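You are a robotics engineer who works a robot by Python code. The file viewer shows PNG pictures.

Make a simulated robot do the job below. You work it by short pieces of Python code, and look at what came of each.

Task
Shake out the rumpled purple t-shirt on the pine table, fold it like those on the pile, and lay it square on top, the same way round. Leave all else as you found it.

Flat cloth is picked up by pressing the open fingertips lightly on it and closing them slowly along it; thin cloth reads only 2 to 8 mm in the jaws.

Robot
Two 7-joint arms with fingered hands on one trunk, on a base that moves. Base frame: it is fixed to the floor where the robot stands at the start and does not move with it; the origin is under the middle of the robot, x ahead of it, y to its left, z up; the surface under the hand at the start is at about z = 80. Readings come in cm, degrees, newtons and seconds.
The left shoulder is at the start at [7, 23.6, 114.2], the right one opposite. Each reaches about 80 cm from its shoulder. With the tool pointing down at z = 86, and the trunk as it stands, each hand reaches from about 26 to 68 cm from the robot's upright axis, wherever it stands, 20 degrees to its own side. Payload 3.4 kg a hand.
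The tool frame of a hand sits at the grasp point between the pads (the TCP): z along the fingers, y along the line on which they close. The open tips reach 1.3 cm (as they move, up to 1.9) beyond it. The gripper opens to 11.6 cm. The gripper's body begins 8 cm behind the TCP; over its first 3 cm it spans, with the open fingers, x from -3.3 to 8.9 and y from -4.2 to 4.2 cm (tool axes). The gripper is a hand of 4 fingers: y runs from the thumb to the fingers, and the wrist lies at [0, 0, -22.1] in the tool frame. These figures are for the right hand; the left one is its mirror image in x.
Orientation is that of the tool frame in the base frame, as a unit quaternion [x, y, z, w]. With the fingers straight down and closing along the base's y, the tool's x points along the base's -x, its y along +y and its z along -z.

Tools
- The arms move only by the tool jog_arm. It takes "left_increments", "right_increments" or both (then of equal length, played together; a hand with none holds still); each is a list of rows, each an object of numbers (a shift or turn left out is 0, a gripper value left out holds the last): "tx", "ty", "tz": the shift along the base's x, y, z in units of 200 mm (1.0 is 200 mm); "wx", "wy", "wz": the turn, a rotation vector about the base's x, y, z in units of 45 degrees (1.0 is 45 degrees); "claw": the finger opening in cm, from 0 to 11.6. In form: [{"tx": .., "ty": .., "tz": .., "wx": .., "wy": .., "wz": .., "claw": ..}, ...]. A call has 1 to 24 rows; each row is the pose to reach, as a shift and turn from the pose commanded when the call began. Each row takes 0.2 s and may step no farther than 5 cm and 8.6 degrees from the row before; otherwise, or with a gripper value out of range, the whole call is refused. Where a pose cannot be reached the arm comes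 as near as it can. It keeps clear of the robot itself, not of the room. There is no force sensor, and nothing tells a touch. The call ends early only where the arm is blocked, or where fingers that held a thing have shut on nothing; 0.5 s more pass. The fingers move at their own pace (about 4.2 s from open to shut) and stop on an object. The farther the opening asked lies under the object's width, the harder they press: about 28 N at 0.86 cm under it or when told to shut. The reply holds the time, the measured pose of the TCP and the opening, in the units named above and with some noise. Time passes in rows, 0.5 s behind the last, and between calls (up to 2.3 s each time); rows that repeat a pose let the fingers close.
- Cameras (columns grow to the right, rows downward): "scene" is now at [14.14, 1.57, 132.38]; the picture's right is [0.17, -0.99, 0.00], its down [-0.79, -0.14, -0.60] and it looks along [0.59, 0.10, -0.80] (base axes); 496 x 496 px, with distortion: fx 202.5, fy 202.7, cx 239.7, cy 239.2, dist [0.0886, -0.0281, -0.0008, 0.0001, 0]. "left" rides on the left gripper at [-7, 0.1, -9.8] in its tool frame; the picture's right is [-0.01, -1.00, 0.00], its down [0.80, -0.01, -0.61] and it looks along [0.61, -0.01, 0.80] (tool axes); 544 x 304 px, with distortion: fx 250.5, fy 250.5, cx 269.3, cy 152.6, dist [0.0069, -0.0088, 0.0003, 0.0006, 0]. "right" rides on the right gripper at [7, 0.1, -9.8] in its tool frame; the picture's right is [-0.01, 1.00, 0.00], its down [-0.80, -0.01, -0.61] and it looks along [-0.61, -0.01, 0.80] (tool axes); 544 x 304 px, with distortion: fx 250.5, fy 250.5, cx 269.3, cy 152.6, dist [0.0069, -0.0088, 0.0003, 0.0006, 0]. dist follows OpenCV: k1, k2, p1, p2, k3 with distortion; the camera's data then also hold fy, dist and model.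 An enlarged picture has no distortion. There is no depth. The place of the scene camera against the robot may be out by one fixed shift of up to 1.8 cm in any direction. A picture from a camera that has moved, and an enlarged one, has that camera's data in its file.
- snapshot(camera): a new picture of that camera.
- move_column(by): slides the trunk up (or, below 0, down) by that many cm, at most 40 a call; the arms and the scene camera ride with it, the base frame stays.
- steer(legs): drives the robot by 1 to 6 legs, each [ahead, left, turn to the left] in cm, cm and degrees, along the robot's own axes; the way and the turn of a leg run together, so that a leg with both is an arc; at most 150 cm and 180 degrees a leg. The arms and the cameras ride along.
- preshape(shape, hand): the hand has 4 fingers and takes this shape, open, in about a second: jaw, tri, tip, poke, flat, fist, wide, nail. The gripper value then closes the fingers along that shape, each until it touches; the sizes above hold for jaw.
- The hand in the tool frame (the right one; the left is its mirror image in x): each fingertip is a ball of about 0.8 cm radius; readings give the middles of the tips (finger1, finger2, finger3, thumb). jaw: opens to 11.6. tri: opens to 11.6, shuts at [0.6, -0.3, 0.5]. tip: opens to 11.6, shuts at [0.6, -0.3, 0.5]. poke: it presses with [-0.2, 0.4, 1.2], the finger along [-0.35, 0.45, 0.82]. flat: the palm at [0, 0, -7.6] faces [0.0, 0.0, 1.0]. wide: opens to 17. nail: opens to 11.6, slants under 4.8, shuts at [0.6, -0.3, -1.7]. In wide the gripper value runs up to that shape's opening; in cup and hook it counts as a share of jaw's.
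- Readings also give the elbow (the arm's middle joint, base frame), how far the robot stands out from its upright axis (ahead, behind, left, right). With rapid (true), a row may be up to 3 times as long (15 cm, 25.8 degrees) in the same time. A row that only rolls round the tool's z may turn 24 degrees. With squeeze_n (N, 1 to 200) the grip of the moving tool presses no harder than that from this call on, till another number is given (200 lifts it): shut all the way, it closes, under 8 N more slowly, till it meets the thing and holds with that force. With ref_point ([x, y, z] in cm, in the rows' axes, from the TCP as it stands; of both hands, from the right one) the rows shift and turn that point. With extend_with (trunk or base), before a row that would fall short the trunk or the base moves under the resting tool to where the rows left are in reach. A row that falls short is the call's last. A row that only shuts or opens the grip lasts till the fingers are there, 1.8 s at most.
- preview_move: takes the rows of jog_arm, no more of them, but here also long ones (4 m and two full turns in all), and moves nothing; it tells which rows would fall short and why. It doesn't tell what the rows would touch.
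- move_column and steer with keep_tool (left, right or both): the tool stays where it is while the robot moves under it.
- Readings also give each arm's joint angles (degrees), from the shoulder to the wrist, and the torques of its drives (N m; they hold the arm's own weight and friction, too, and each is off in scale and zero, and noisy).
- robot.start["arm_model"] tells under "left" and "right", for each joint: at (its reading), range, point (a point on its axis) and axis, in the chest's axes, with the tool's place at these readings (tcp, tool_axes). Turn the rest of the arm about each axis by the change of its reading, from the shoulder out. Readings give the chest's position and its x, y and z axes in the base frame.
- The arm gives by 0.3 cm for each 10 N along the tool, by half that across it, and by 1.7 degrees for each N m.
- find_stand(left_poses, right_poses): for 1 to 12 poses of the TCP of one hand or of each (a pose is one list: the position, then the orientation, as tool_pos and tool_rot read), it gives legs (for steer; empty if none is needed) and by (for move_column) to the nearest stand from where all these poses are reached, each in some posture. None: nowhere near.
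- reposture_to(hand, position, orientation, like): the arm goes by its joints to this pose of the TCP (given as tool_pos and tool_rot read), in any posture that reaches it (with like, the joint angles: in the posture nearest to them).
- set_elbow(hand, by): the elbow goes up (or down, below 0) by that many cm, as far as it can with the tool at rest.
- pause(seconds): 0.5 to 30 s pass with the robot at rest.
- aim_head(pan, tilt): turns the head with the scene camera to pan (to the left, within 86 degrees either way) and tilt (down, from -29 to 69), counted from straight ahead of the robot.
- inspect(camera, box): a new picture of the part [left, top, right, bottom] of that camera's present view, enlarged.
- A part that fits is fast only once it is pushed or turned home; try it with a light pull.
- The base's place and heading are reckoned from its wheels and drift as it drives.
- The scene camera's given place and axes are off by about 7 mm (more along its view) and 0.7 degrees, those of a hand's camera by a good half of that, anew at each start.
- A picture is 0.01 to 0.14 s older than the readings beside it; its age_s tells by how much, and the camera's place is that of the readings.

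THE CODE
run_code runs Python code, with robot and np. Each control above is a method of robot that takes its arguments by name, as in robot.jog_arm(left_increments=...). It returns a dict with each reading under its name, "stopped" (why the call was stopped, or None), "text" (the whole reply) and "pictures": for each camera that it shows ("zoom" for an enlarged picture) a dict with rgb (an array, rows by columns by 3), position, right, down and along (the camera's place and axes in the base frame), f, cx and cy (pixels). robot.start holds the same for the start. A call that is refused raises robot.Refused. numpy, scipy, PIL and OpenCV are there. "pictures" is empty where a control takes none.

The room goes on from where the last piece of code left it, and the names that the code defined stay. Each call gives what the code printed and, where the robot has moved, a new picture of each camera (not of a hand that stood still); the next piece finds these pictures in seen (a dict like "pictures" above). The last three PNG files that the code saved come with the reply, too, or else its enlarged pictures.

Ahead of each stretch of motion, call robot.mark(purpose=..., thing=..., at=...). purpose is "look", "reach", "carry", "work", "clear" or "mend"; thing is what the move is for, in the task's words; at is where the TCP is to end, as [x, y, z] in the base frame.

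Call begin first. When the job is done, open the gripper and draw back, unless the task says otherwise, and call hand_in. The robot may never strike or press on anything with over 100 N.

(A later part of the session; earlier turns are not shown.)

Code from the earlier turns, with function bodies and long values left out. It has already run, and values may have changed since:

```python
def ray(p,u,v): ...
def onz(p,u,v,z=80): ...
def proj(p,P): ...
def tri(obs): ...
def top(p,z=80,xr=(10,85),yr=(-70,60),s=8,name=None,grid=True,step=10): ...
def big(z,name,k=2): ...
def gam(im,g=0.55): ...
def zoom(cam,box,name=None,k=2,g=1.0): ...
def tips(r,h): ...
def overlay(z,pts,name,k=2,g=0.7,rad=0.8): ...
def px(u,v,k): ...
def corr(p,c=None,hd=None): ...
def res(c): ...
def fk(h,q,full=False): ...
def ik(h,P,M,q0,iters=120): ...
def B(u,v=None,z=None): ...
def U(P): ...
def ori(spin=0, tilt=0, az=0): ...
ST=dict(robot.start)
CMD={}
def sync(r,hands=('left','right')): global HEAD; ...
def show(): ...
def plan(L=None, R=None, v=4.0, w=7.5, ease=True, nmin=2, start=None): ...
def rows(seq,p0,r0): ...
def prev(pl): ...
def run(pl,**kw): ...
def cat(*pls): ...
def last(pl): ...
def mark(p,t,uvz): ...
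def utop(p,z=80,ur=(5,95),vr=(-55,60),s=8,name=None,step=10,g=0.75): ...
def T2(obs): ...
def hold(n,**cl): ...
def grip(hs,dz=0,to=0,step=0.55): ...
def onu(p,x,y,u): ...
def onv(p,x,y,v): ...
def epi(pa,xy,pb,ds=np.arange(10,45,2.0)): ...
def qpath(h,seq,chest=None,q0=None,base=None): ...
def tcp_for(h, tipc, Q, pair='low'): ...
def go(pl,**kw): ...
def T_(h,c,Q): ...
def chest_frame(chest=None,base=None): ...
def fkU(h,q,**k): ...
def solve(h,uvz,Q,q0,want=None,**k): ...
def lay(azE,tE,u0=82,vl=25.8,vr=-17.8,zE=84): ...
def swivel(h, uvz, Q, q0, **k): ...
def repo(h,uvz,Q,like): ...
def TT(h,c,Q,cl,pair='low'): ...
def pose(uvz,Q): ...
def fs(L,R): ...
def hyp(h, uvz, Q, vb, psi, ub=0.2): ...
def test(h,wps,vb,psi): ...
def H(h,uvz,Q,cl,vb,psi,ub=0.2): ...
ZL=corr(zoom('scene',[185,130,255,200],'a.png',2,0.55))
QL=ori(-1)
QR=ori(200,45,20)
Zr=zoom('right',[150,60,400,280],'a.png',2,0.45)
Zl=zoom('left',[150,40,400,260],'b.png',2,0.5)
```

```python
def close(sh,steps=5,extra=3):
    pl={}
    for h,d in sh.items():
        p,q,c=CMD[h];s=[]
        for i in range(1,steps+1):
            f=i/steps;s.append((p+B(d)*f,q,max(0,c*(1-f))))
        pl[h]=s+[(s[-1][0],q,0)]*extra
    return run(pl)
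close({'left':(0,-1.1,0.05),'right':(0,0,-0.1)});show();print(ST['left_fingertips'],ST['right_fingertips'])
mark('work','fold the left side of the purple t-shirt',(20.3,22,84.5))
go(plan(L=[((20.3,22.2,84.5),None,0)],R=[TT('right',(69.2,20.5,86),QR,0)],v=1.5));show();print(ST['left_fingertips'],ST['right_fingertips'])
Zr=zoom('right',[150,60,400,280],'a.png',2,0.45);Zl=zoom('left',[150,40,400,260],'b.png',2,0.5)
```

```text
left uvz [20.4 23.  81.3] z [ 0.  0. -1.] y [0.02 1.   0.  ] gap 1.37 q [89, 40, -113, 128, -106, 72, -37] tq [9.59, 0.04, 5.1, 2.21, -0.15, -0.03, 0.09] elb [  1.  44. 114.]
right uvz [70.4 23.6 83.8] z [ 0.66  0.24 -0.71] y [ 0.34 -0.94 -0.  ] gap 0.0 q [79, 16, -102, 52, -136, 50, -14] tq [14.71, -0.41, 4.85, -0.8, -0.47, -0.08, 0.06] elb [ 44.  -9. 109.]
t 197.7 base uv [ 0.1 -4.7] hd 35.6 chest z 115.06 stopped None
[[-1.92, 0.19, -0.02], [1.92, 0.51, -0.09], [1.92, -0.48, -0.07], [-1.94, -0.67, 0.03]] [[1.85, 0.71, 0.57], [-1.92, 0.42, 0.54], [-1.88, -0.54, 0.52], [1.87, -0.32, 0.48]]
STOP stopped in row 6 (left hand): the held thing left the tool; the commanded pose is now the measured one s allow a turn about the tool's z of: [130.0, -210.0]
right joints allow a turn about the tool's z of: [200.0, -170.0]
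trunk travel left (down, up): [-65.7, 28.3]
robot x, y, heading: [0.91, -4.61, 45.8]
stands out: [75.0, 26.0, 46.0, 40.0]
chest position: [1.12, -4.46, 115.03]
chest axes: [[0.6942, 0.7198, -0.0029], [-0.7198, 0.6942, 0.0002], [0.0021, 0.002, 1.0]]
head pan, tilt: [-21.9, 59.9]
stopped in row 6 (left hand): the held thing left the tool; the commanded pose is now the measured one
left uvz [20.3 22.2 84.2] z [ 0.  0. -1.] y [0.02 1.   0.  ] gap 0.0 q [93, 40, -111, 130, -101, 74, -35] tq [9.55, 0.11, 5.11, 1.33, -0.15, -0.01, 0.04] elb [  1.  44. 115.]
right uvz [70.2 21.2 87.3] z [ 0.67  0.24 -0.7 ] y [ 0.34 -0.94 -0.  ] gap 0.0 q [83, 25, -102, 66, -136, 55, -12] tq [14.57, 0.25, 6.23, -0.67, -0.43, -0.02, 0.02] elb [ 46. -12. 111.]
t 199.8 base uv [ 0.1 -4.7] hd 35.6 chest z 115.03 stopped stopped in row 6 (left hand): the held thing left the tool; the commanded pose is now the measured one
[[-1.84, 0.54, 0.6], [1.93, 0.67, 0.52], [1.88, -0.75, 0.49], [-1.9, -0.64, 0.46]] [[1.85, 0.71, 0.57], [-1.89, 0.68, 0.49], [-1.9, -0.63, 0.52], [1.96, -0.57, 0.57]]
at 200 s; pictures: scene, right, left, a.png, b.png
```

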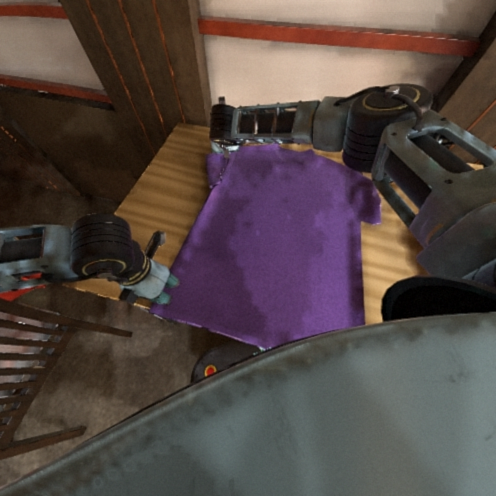

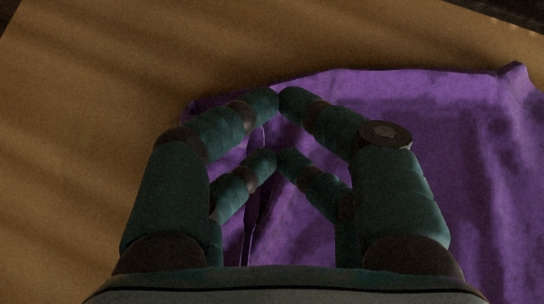

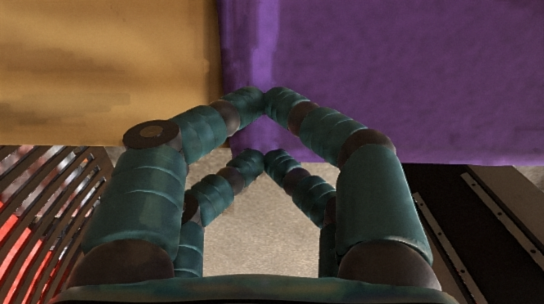

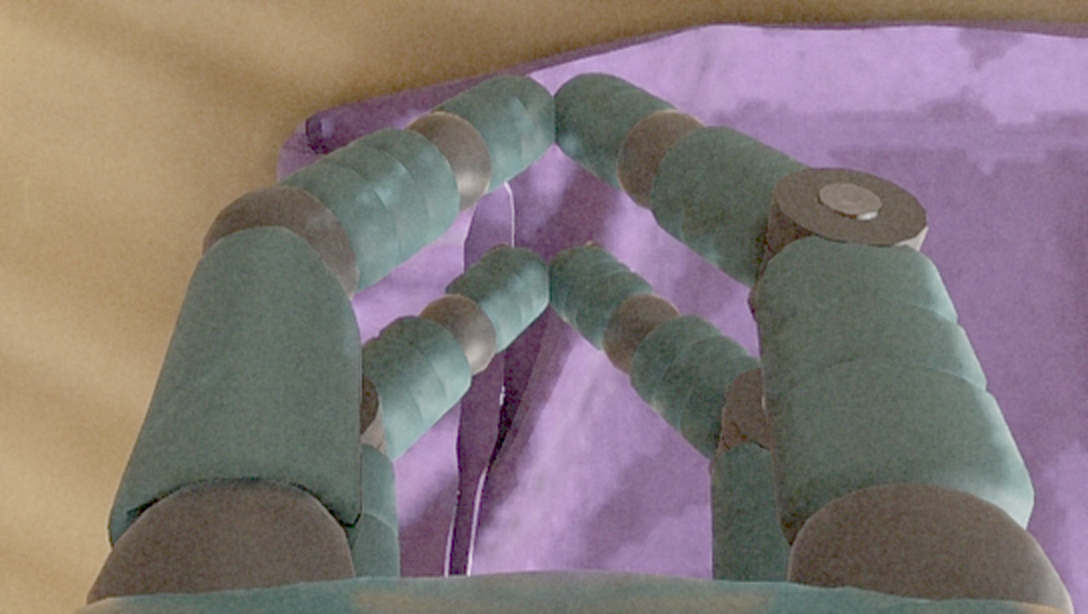

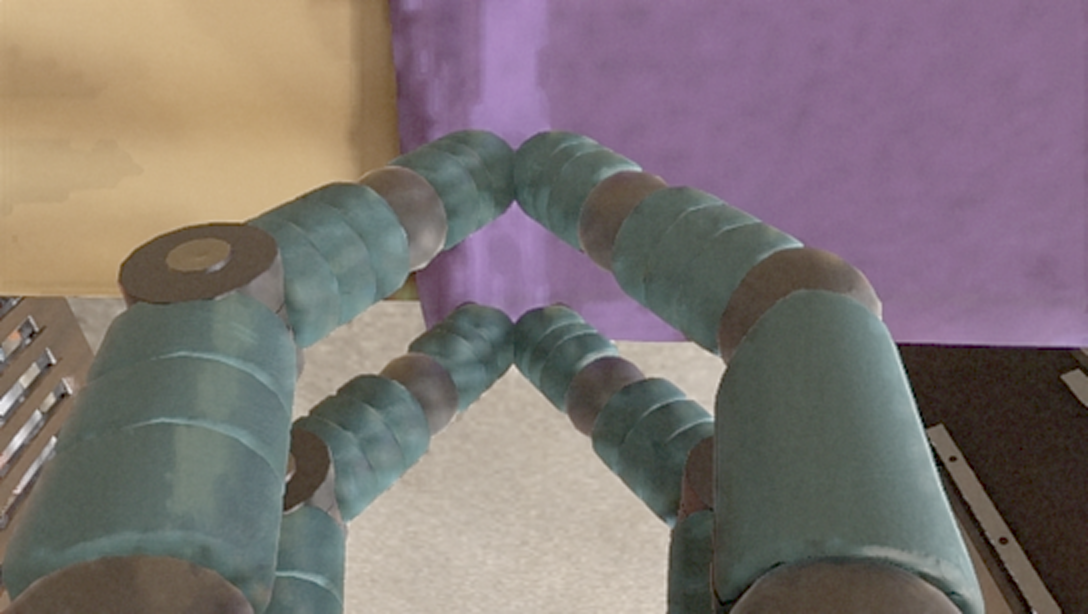

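```python
utop(Zl,z=80.5,ur=(10,30),vr=(12,32),s=35,name='c.png',step=2,g=0.55)
print(U(onz(Zl,*px(395,100,2),80.5)),U(onz(Zr,*px(513,215,2),81.2)),U(onz(Zr,*px(503,400,2),81.2)))
mark('mend','left side of the purple t-shirt',(20.4,22.4,81.2))
for h in CMD: CMD[h][2]=0
pl=plan(L=[((20.4,22.4,84.6),QL,5.2)],R=[TT('right',(69.0,23.6,85.5),QR,4.1)],v=1,nmin=8)
pl={h:[(a,b,s[-1][2]) for a,b,c in s] for h,s in pl.items()}
pl=cat(pl,plan(L=[((20.4,22.4,81.2),QL,5.2)],R=[TT('right',(69.0,23.6,81.4),QR,4.1)],v=1.3,start=last(pl)))
ok=go(pl);show()
print(U(tips(ST,'left')).round(2),U(tips(ST,'right')).round(2))
Zr=zoom('right',[150,60,400,280],'a.png',2,0.45);Zl=zoom('left',[150,40,400,260],'b.png',2,0.5)
```

```text
[22.32375618 25.01901819 80.5       ] [71.6768494  22.11905503 81.2       ] [67.12207707 20.73418919 81.2       ]
left uvz [20.4 22.4 81.4] z [-0.   -0.01 -1.  ] y [ 0.02  1.   -0.01] gap 5.15 q [90, 39, -113, 128, -105, 72, -36] tq [7.18, 0.69, 3.24, 1.2, -0.26, -0.07, 0.05] elb [  1.  44. 114.]
right uvz [70. 24. 83.] z [ 0.67  0.25 -0.7 ] y [ 0.34 -0.94 -0.  ] gap 4.06 q [78, 15, -102, 51, -137, 50, -13] tq [14.54, 0.31, 4.76, -0.49, -0.42, -0.03, 0.05] elb [ 44.  -8. 109.]
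t 203.2 base uv [ 0.1 -4.7] hd 35.6 chest z 115.04 stopped None
[[22.3  25.76 80.85]
 [18.51 25.82 80.92]
 [18.41 19.04 81.09]
 [22.15 18.98 81.03]] [[72.54 21.82 83.94]
 [70.06 20.86 81.29]
 [68.17 26.18 81.25]
 [70.64 27.32 84.  ]]
at 203 s; pictures: scene, right, left, c.png, a.png, b.png
```

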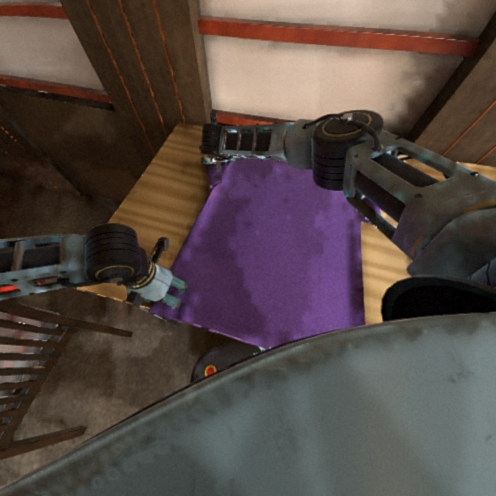

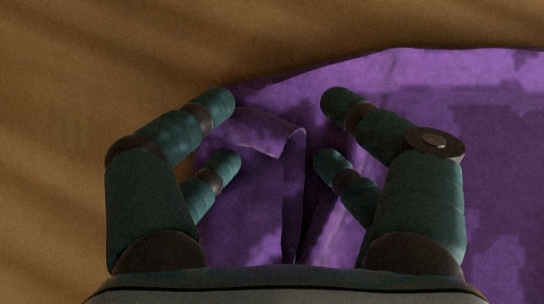

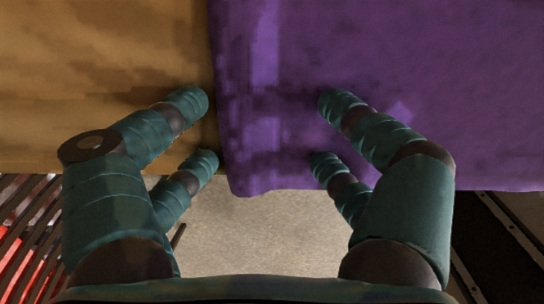

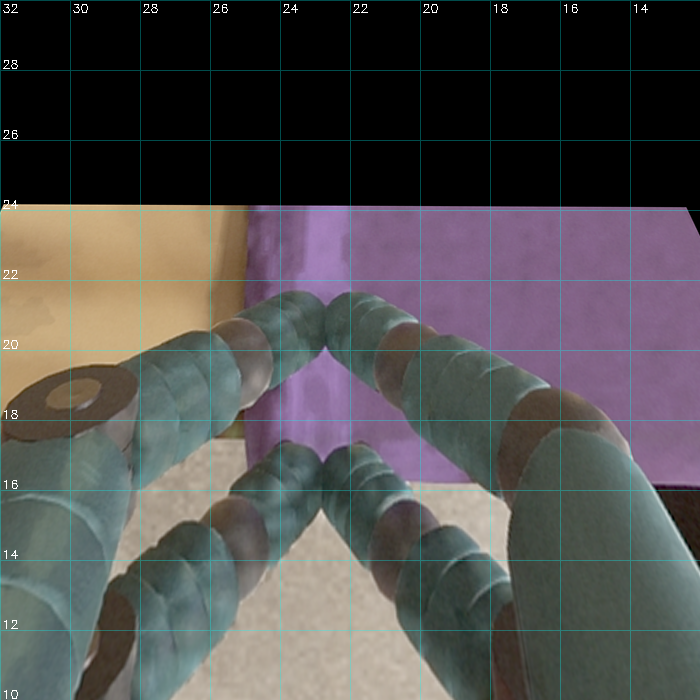

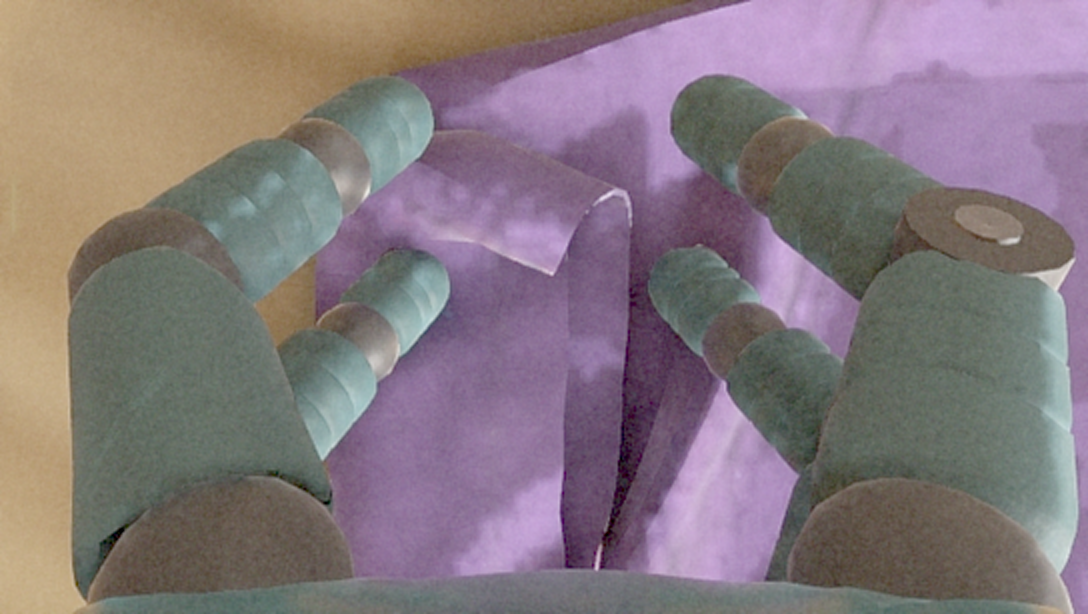

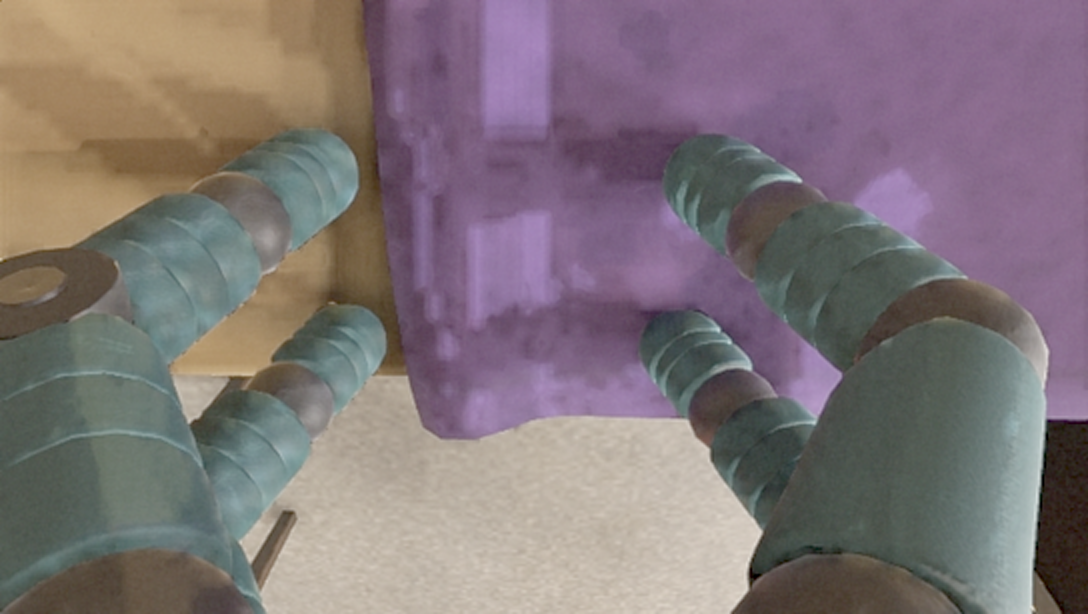

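```python
mark('reach','left side of the purple t-shirt',(20.4,22.4,81.2))
close({'left':(0,0,-0.1),'right':(0,0,-0.1)},steps=11,extra=3);show();print(ST['left_fingertips'],ST['right_fingertips'])
Zr=zoom('right',[150,60,400,280],'a.png',2,0.45);Zl=zoom('left',[150,40,400,260],'b.png',2,0.5)
```

```text
left uvz [20.4 22.3 81.3] z [-0. -0. -1.] y [ 0.02  1.   -0.  ] gap 1.51 q [89, 39, -113, 128, -105, 72, -36] tq [8.39, 1.08, 3.34, 1.22, -0.35, 0.32, 0.05] elb [  2.  44. 114.]
right uvz [70. 24. 83.] z [ 0.67  0.24 -0.71] y [ 0.34 -0.94 -0.  ] gap 0.0 q [78, 15, -102, 50, -137, 50, -13] tq [14.54, -0.59, 4.67, -0.85, -0.45, -0.06, 0.07] elb [ 44.  -8. 109.]
t 210.2 base uv [ 0.1 -4.7] hd 35.6 chest z 115.03 stopped None
[[-1.94, 0.84, 0.08], [1.9, 0.95, 0.24], [1.87, -0.91, 0.19], [-1.83, -1.0, 0.25]] [[1.88, 0.51, 0.58], [-1.9, 0.76, 0.44], [-1.95, -0.73, 0.37], [1.88, -0.47, 0.46]]
at 210 s; pictures: scene, right, left, a.png, b.png
```

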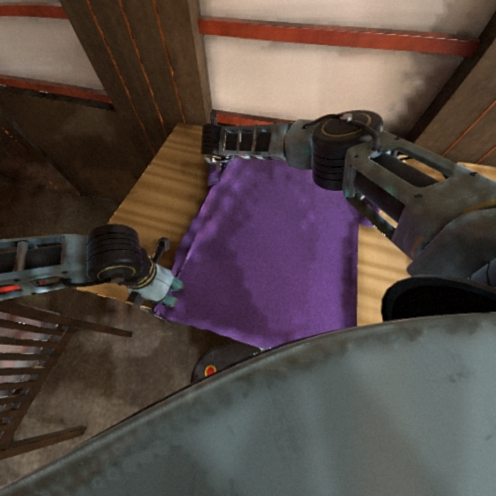

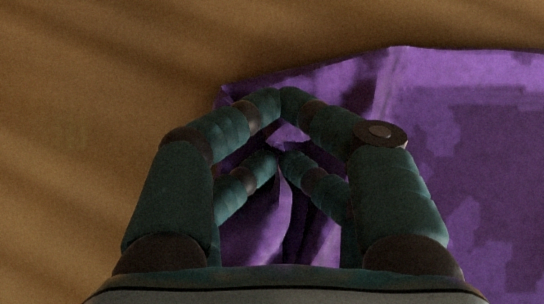

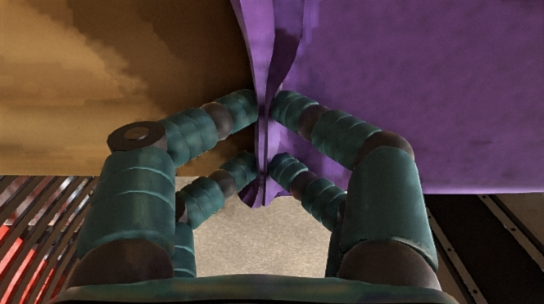

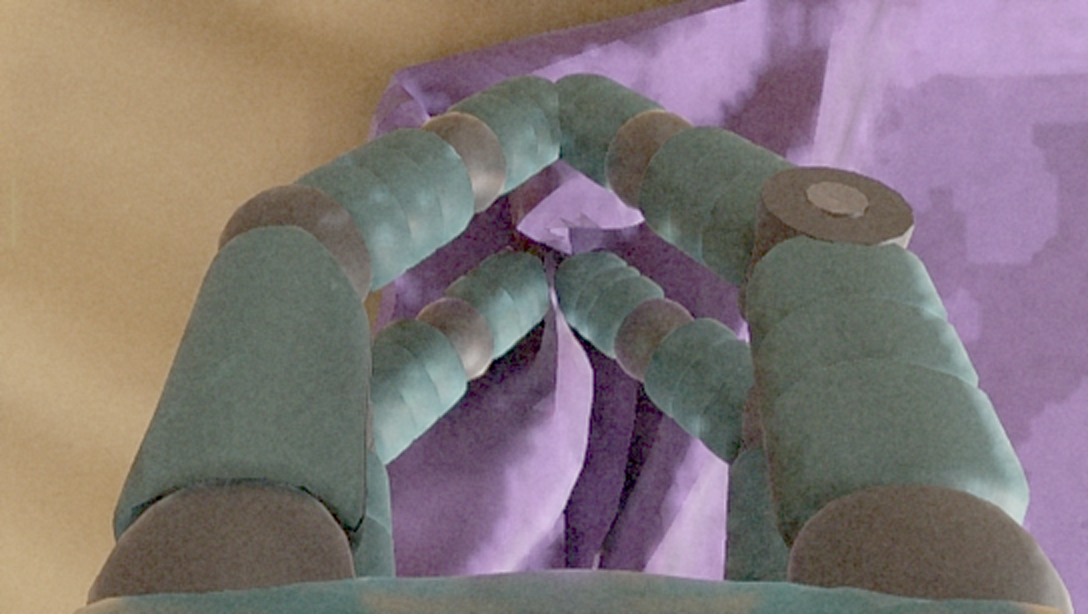

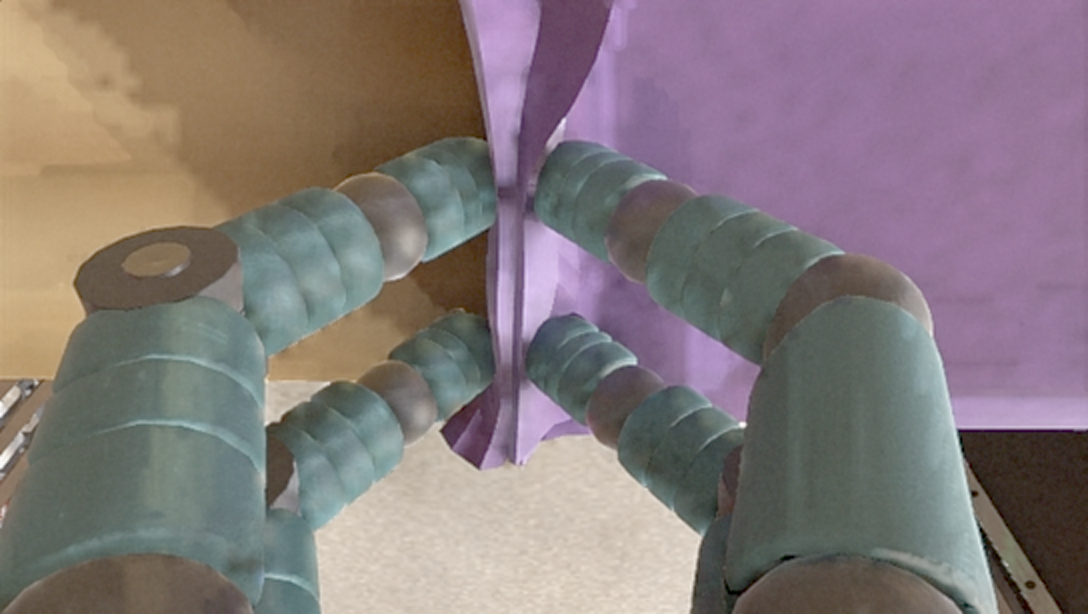

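```python
mark('work','fold the left side of the purple t-shirt',(20.4,15,87.5))
QR2=ori(180,38,5)
ok=go(plan(L=[((20.4,21.5,84),None,0),((20.4,15.5,87.3),None,0)],R=[TT('right',(68.8,20,86),ori(192,43,15),0),TT('right',(67.8,8,89),QR2,0)],v=2));show();print(ST['left_fingertips'],ST['right_fingertips'])
Zs=corr(zoom('scene',[100,100,380,380],'a.png',2,0.6))
utop(Zs,z=80.3,ur=(5,95),vr=(-45,50),s=10,name='b.png',g=0.6)
```

```text
left uvz [20.4 15.5 87.3] z [-0.  0. -1.] y [0.02 1.   0.  ] gap 1.51 q [93, 28, -104, 132, -96, 79, -23] tq [9.55, 1.15, 5.06, 1.63, -0.14, -0.05, 0.08] elb [  6.  42. 116.]
right uvz [69.   7.9 90.5] z [ 0.61  0.06 -0.79] y [ 0.02 -1.   -0.06] gap 0.0 q [87, 47, -98, 90, -130, 72, -1] tq [12.21, -0.23, 6.89, -0.35, -0.55, 0.01, 0.09] elb [ 47. -22. 114.]
t 213.7 base uv [ 0.1 -4.7] hd 35.6 chest z 115.03 stopped None
[[-1.94, 0.84, 0.08], [1.9, 0.95, 0.24], [1.87, -0.91, 0.19], [-1.83, -1.0, 0.25]] [[1.88, 0.51, 0.58], [-1.89, 0.82, 0.31], [-1.94, -0.54, 0.46], [1.86, -0.3, 0.39]]
at 215 s; pictures: scene, right, left, a.png, b.png
```

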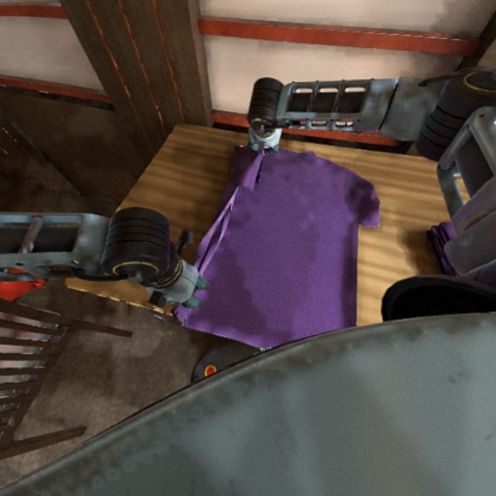

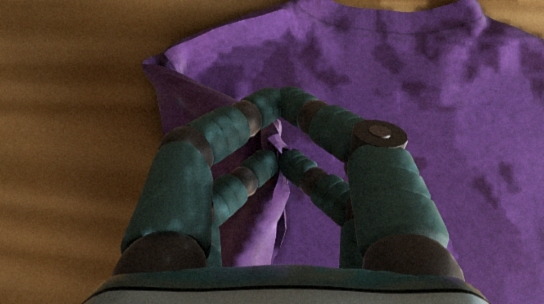

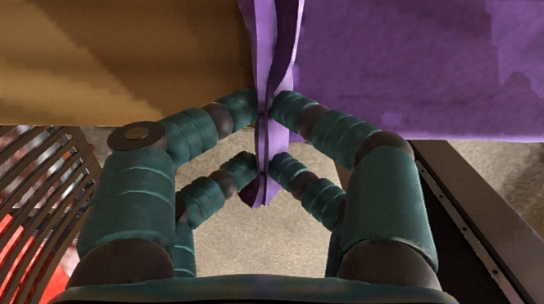

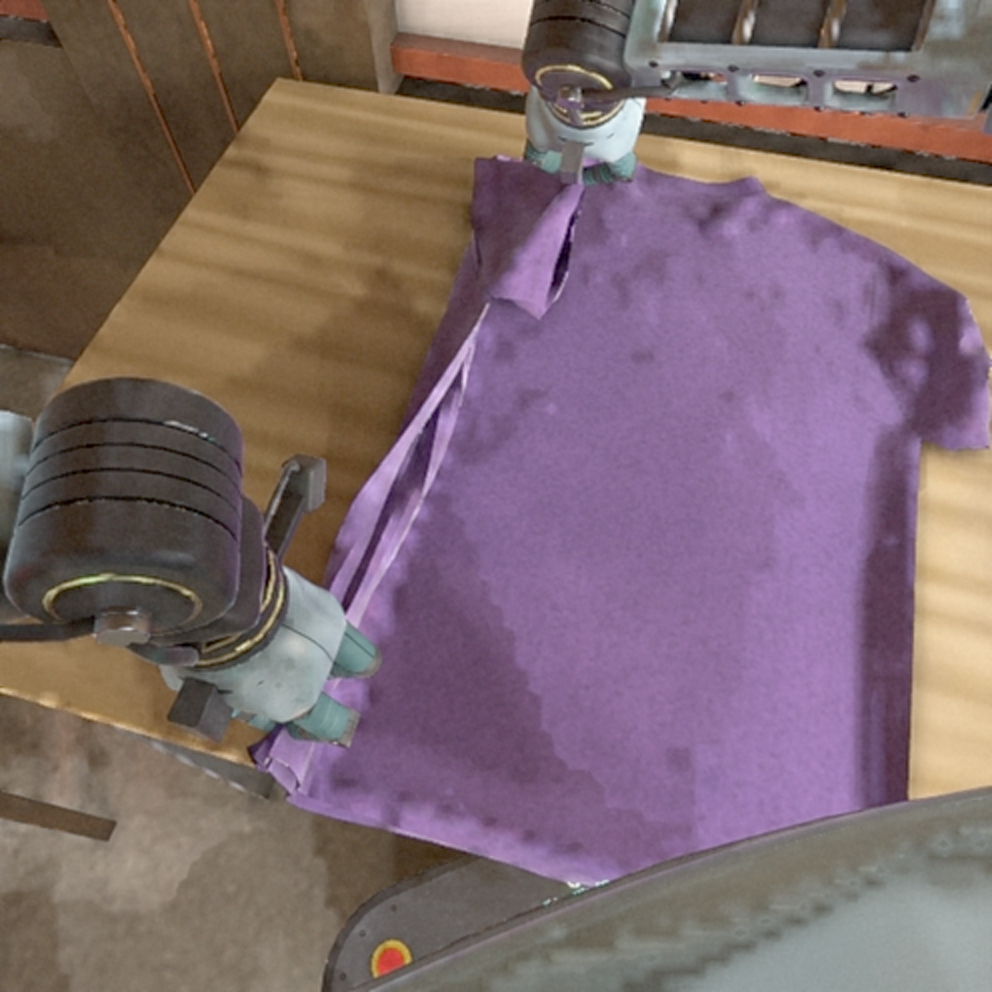

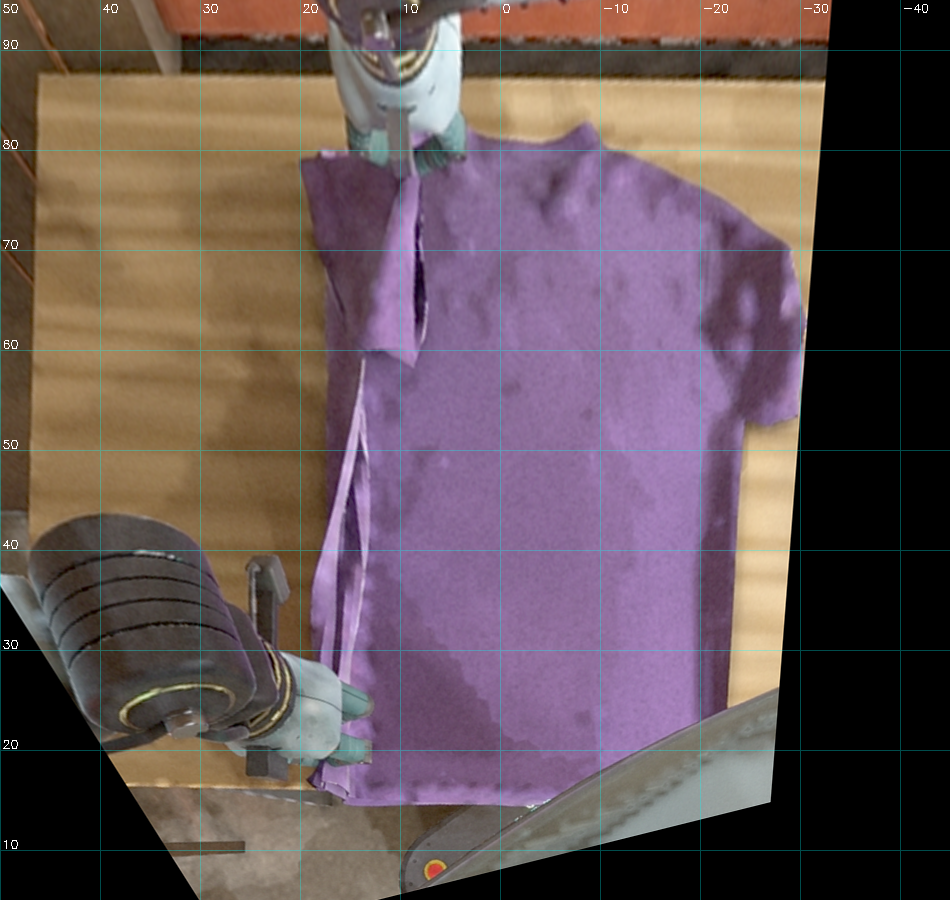

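```python
QR3=ori(162,32,-10)
mark('work','fold the left side of the purple t-shirt',(20.2,10.5,83))
ok=go(plan(L=[((20.3,12,85.6),ori(-3),0),((20.2,10.3,83.0),ori(-3),0)],R=[TT('right',(66.8,0,87),ori(170,35,-3),0),TT('right',(66.0,-4.5,83.3),QR3,0)],v=1.6));show()
Zs=corr(zoom('scene',[100,100,380,380],'a.png',2,0.6))
utop(Zs,z=80.6,ur=(5,95),vr=(-45,50),s=10,name='b.png',g=0.6)
```

```text
left uvz [20.2 10.3 83. ] z [ 0. -0. -1.] y [ 0.05  1.   -0.  ] gap 1.51 q [88, 16, -109, 128, -104, 76, -15] tq [8.72, 0.87, 4.7, 2.14, -0.29, -0.15, 0.01] elb [ 11.  38. 113.]
right uvz [67.3 -5.  84.6] z [ 0.52 -0.09 -0.85] y [-0.29 -0.95 -0.07] gap 0.0 q [81, 64, -99, 100, -131, 73, 12] tq [10.09, 0.45, 6.58, -0.36, -0.44, 0.2, 0.07] elb [ 45. -30. 112.]
t 217.5 base uv [ 0.1 -4.7] hd 35.6 chest z 115.12 stopped None
at 218 s; pictures: scene, right, left, a.png, b.png
```

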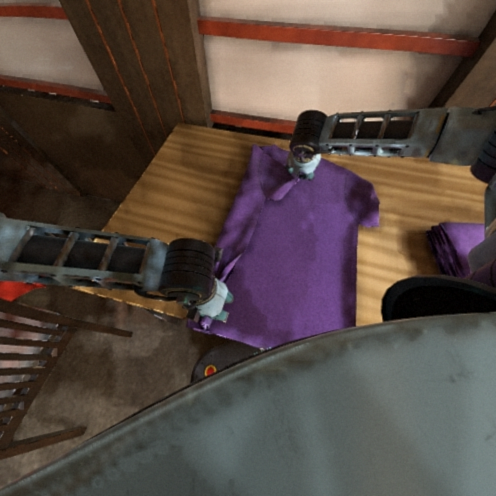

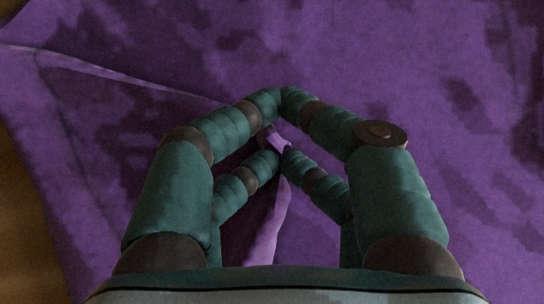

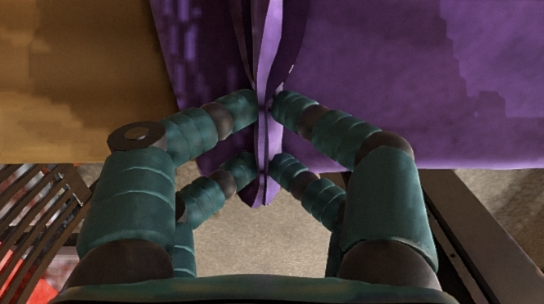

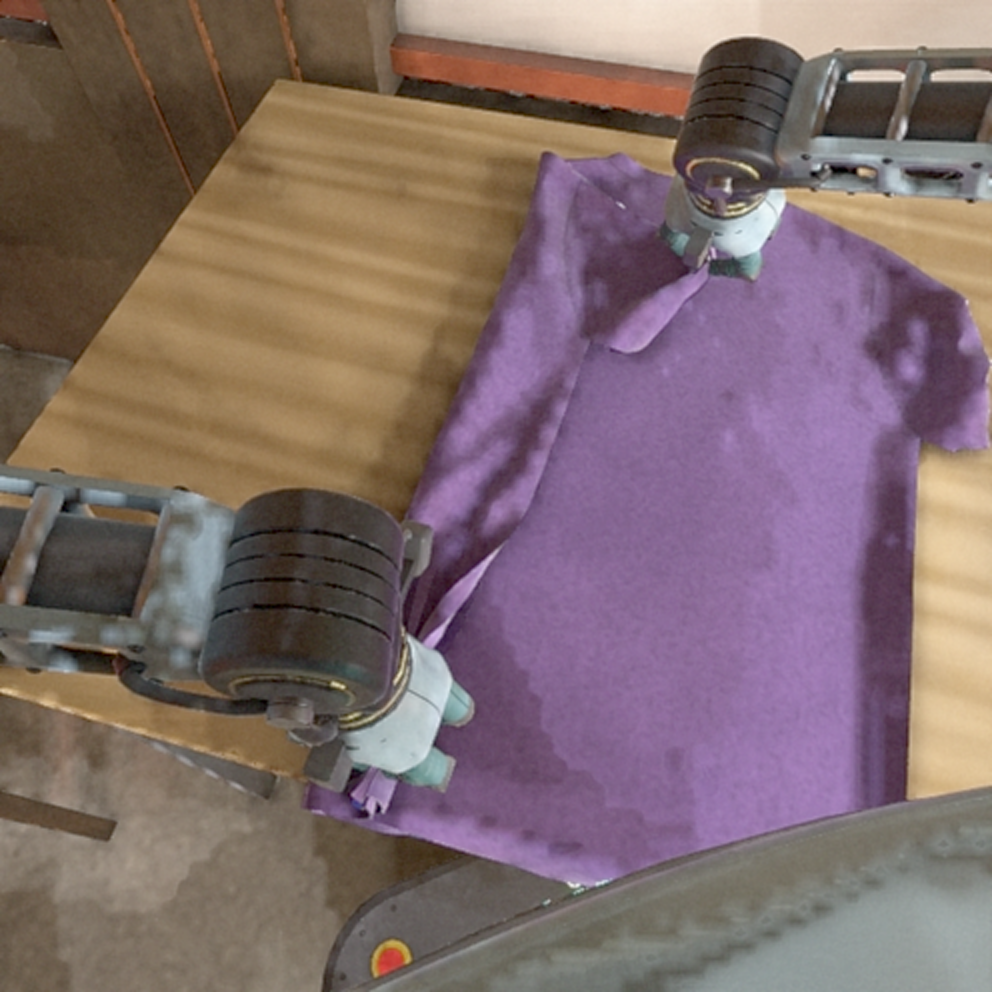

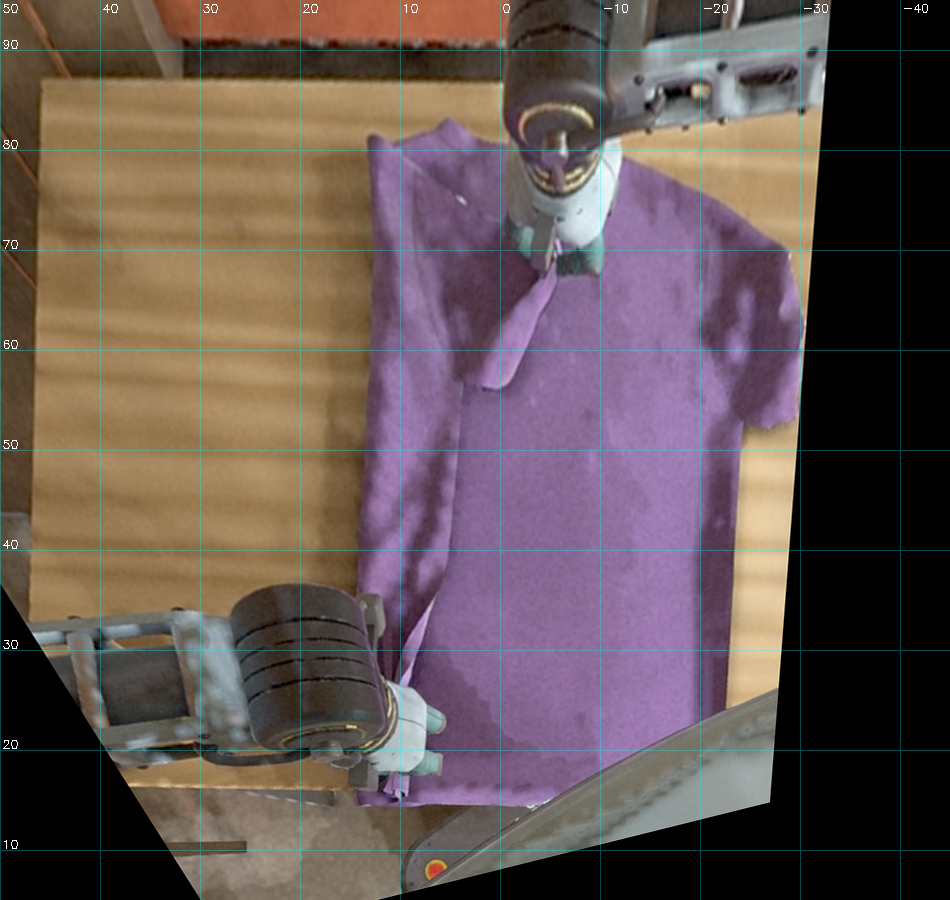

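```python
mark('clear','left side of the purple t-shirt',(20.2,8.5,84))
a=plan(L=[((20.2,10.5,83.0),None,0)],R=[TT('right',(65.6,-5.7,82.8),QR3,0)],v=1,nmin=2)
b=plan(L=[((20.2,8.6,83.3),None,4.0)],R=[TT('right',(65.0,-7.0,83.4),QR3,4.0)],v=0.35,start=last(a),ease=False)
ok=go(cat(a,b));show()
Zr=zoom('right',[100,30,450,290],'a.png',2,0.45);Zl=zoom('left',[120,0,420,260],'b.png',2,0.5)
```

```text
left uvz [20.2  8.6 83.3] z [ 0. -0. -1.] y [ 0.05  1.   -0.  ] gap 4.03 q [88, 12, -108, 126, -103, 77, -13] tq [9.21, 0.75, 5.25, 2.08, -0.18, -0.05, 0.06] elb [ 12.  37. 113.]
right uvz [66.4 -7.5 84.7] z [ 0.52 -0.09 -0.85] y [-0.29 -0.95 -0.07] gap 3.98 q [80, 69, -99, 106, -132, 73, 12] tq [8.92, 1.34, 6.62, 0.3, -0.45, 0.15, 0.06] elb [ 44. -33. 113.]
t 220.1 base uv [ 0.1 -4.7] hd 35.6 chest z 115.12 stopped None
at 220 s; pictures: scene, right, left, a.png, b.png
```

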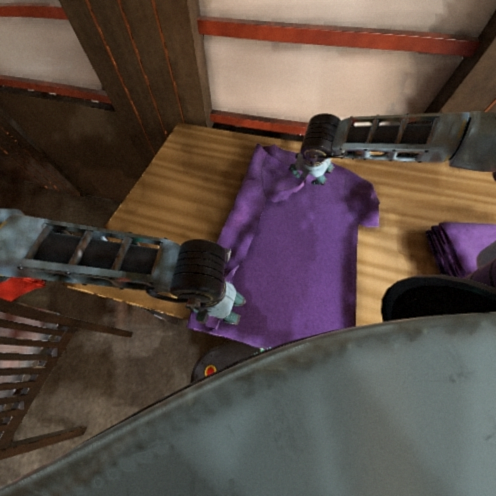

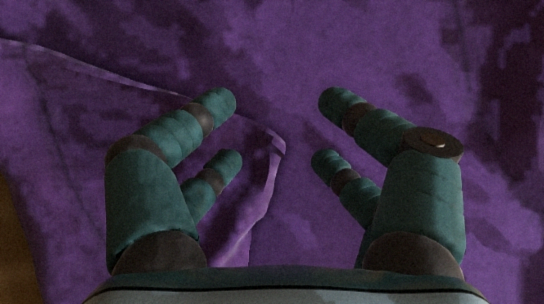

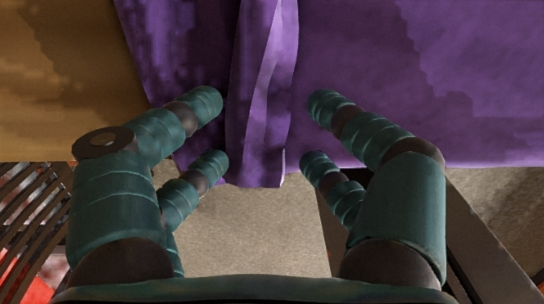

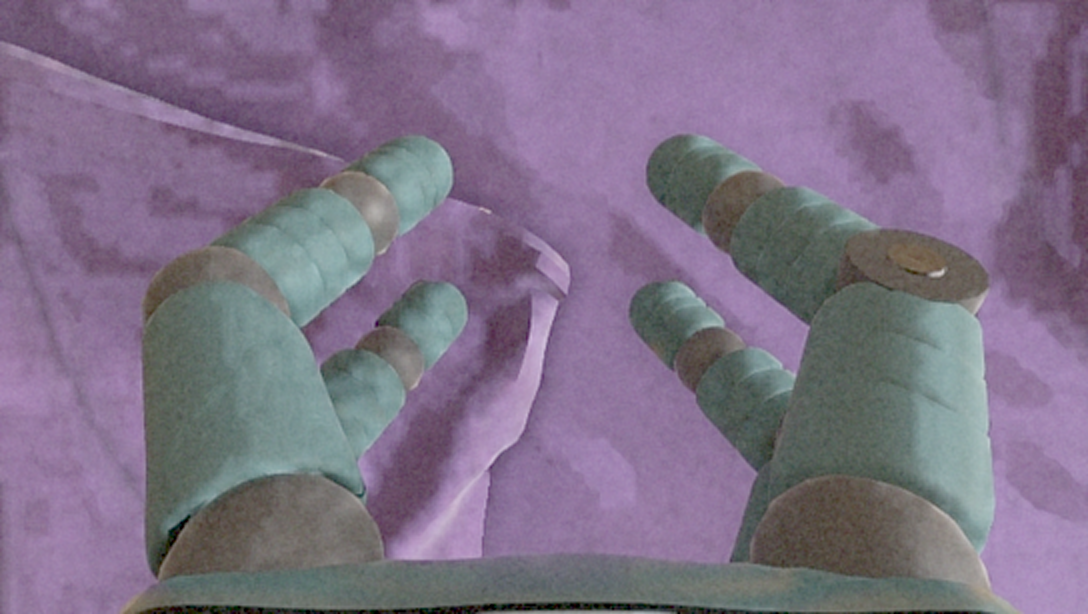

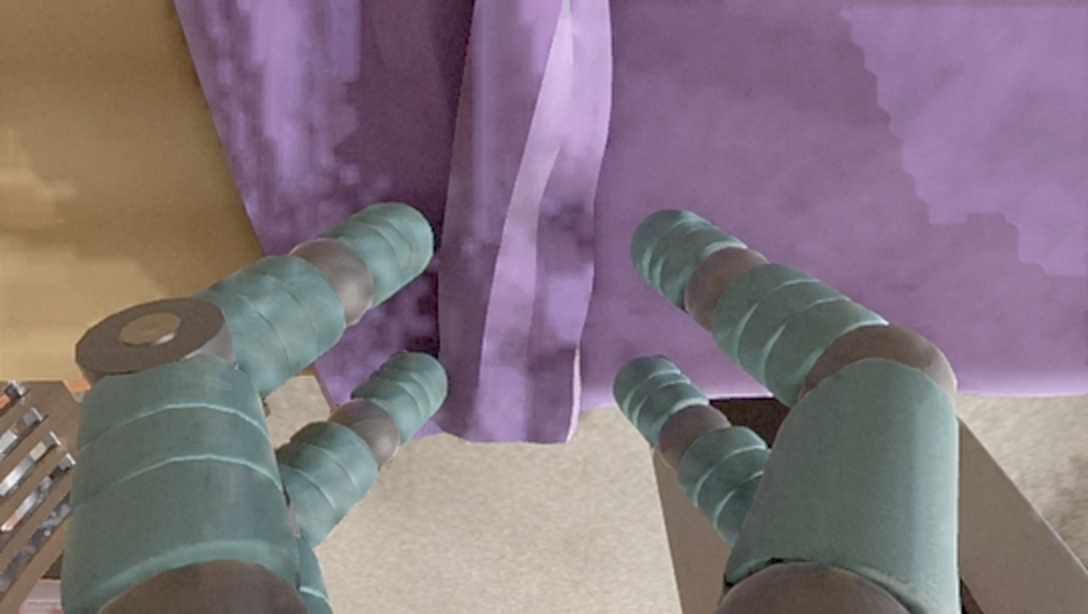

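```python
mark('work','fold the left side of the purple t-shirt',(20.5,5,84))
ok=go(plan(L=[((20.4,6.0,83.5),None,4.0),((21,4.5,85.5),None,4.0),((24,7,91),None,4.5)],R=[(U(CMD['right'][0])+[0,-0.5,2],None,4),(U(CMD['right'][0])+[-2,-2,6],None,4),(U(CMD['right'][0])+[-8,-2,9],None,4.5)],v=1.8));show()
Zs=corr(zoom('scene',[100,100,380,380],None))
utop(Zs,z=80.6,ur=(5,95),vr=(-45,50),s=10,name='b.png',g=0.6)
```

```text
left uvz [23.9  7.  91. ] z [ 0.  0. -1.] y [0.05 1.   0.  ] gap 4.42 q [92, 9, -95, 120, -90, 85, -17] tq [9.15, 0.33, 5.56, 0.78, -0.24, -0.1, 0.06] elb [ 13.  36. 116.]
right uvz [58.3 -9.6 93.8] z [ 0.52 -0.09 -0.85] y [-0.29 -0.95 -0.07] gap 4.37 q [87, 82, -92, 130, -125, 89, 14] tq [6.23, -0.19, 5.88, -0.42, -0.56, 0.02, 0.1] elb [ 41. -37. 115.]
t 223.1 base uv [ 0.1 -4.7] hd 35.6 chest z 115.12 stopped None
at 223 s; pictures: scene, right, left, b.png
```

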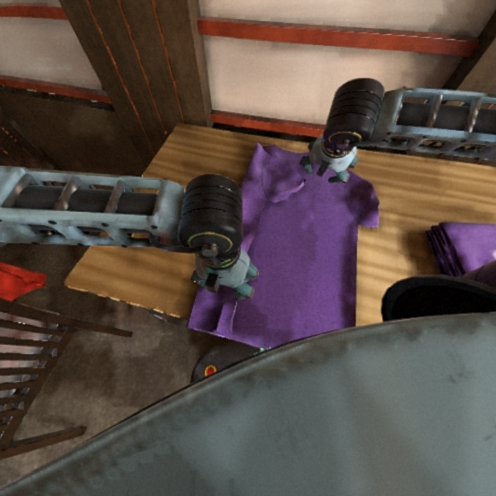

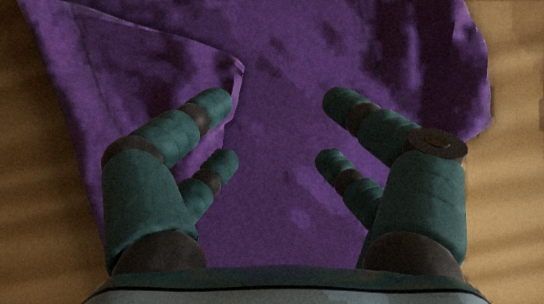

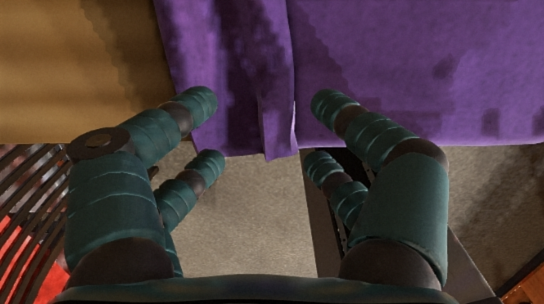

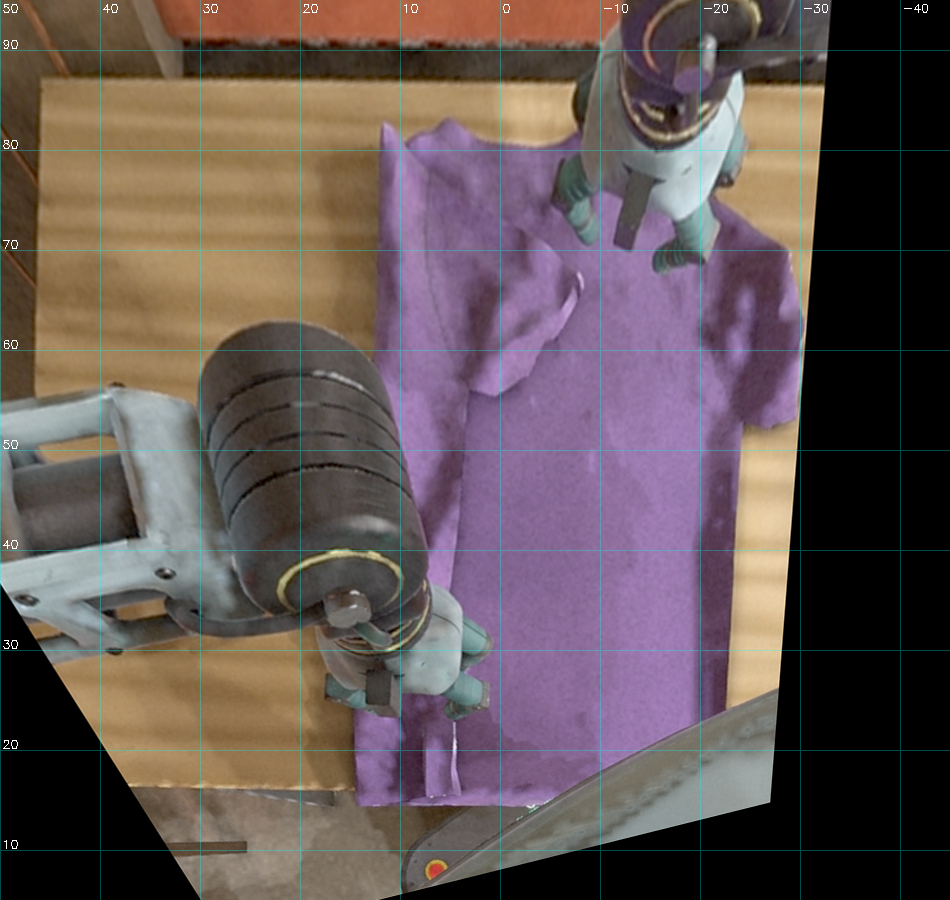

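```python
vb,psi=4.5,-38
mark('reach','right side of the purple t-shirt',(20,-22,91))
pl=plan(L=[H('left',(68,-27,93),ori(-30,45,-30),4.5,vb,psi)],R=[H('right',(20.5,-21,91),ori(177),5.2,vb,psi)],v=4.2)
ok=go(pl);show()
if ok:
    r=robot.steer(legs=[[0,0,-35.6],[0,9.2,0],[0,0,-38]]);sync(r)
    r=robot.aim_head(pan=22,tilt=60);sync(r,());show()
    Zs=corr(zoom('scene',[100,100,380,380],None))
    utop(Zs,z=80.5,ur=(5,95),vr=(-50,45),s=10,name='b.png',g=0.6)
    Zl=zoom('left',[150,60,400,280],'a.png',2,0.45)
```

```text
left uvz [49.4 51.4 92.9] z [ 0.51  0.49 -0.71] y [-0.69  0.72  0.  ] gap 4.45 q [89, 24, -101, 67, -128, 55, -23] tq [14.43, 0.37, 5.4, 0.01, -0.7, -0.32, 0.07] elb [  8.  41. 114.]
right uvz [30.3  7.5 91. ] z [-0. -0. -1.] y [ 0.94 -0.33  0.  ] gap 5.15 q [90, 38, -94, 131, -93, 88, -31] tq [8.6, 0.23, 5.63, 0.12, -0.05, -0.03, 0.09] elb [ 47. -18. 115.]
t 227.5 base uv [ 0.1 -4.7] hd 35.6 chest z 115.06 stopped None
left uvz [ 69.1 -23.6  93. ] z [ 0.63 -0.32 -0.71] y [0.46 0.89 0.  ] gap 4.45 q [89, 24, -101, 67, -128, 55, -23] tq [14.44, 0.6, 5.41, 0.15, -0.73, -0.3, 0.08] elb [ 45.  12. 114.]
right uvz [ 21.2 -19.9  90.9] z [-0.  0. -1.] y [-0.01 -1.   -0.  ] gap 5.18 q [90, 38, -94, 131, -93, 88, -31] tq [9.04, -0.32, 5.77, -0.1, 0.02, 0.02, 0.09] elb [  3. -44. 115.]
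t 233.8 base uv [-0.7  4.8] hd -35.1 chest z 115.06 stopped None
at 234 s; pictures: scene, right, left, b.png, a.png
```

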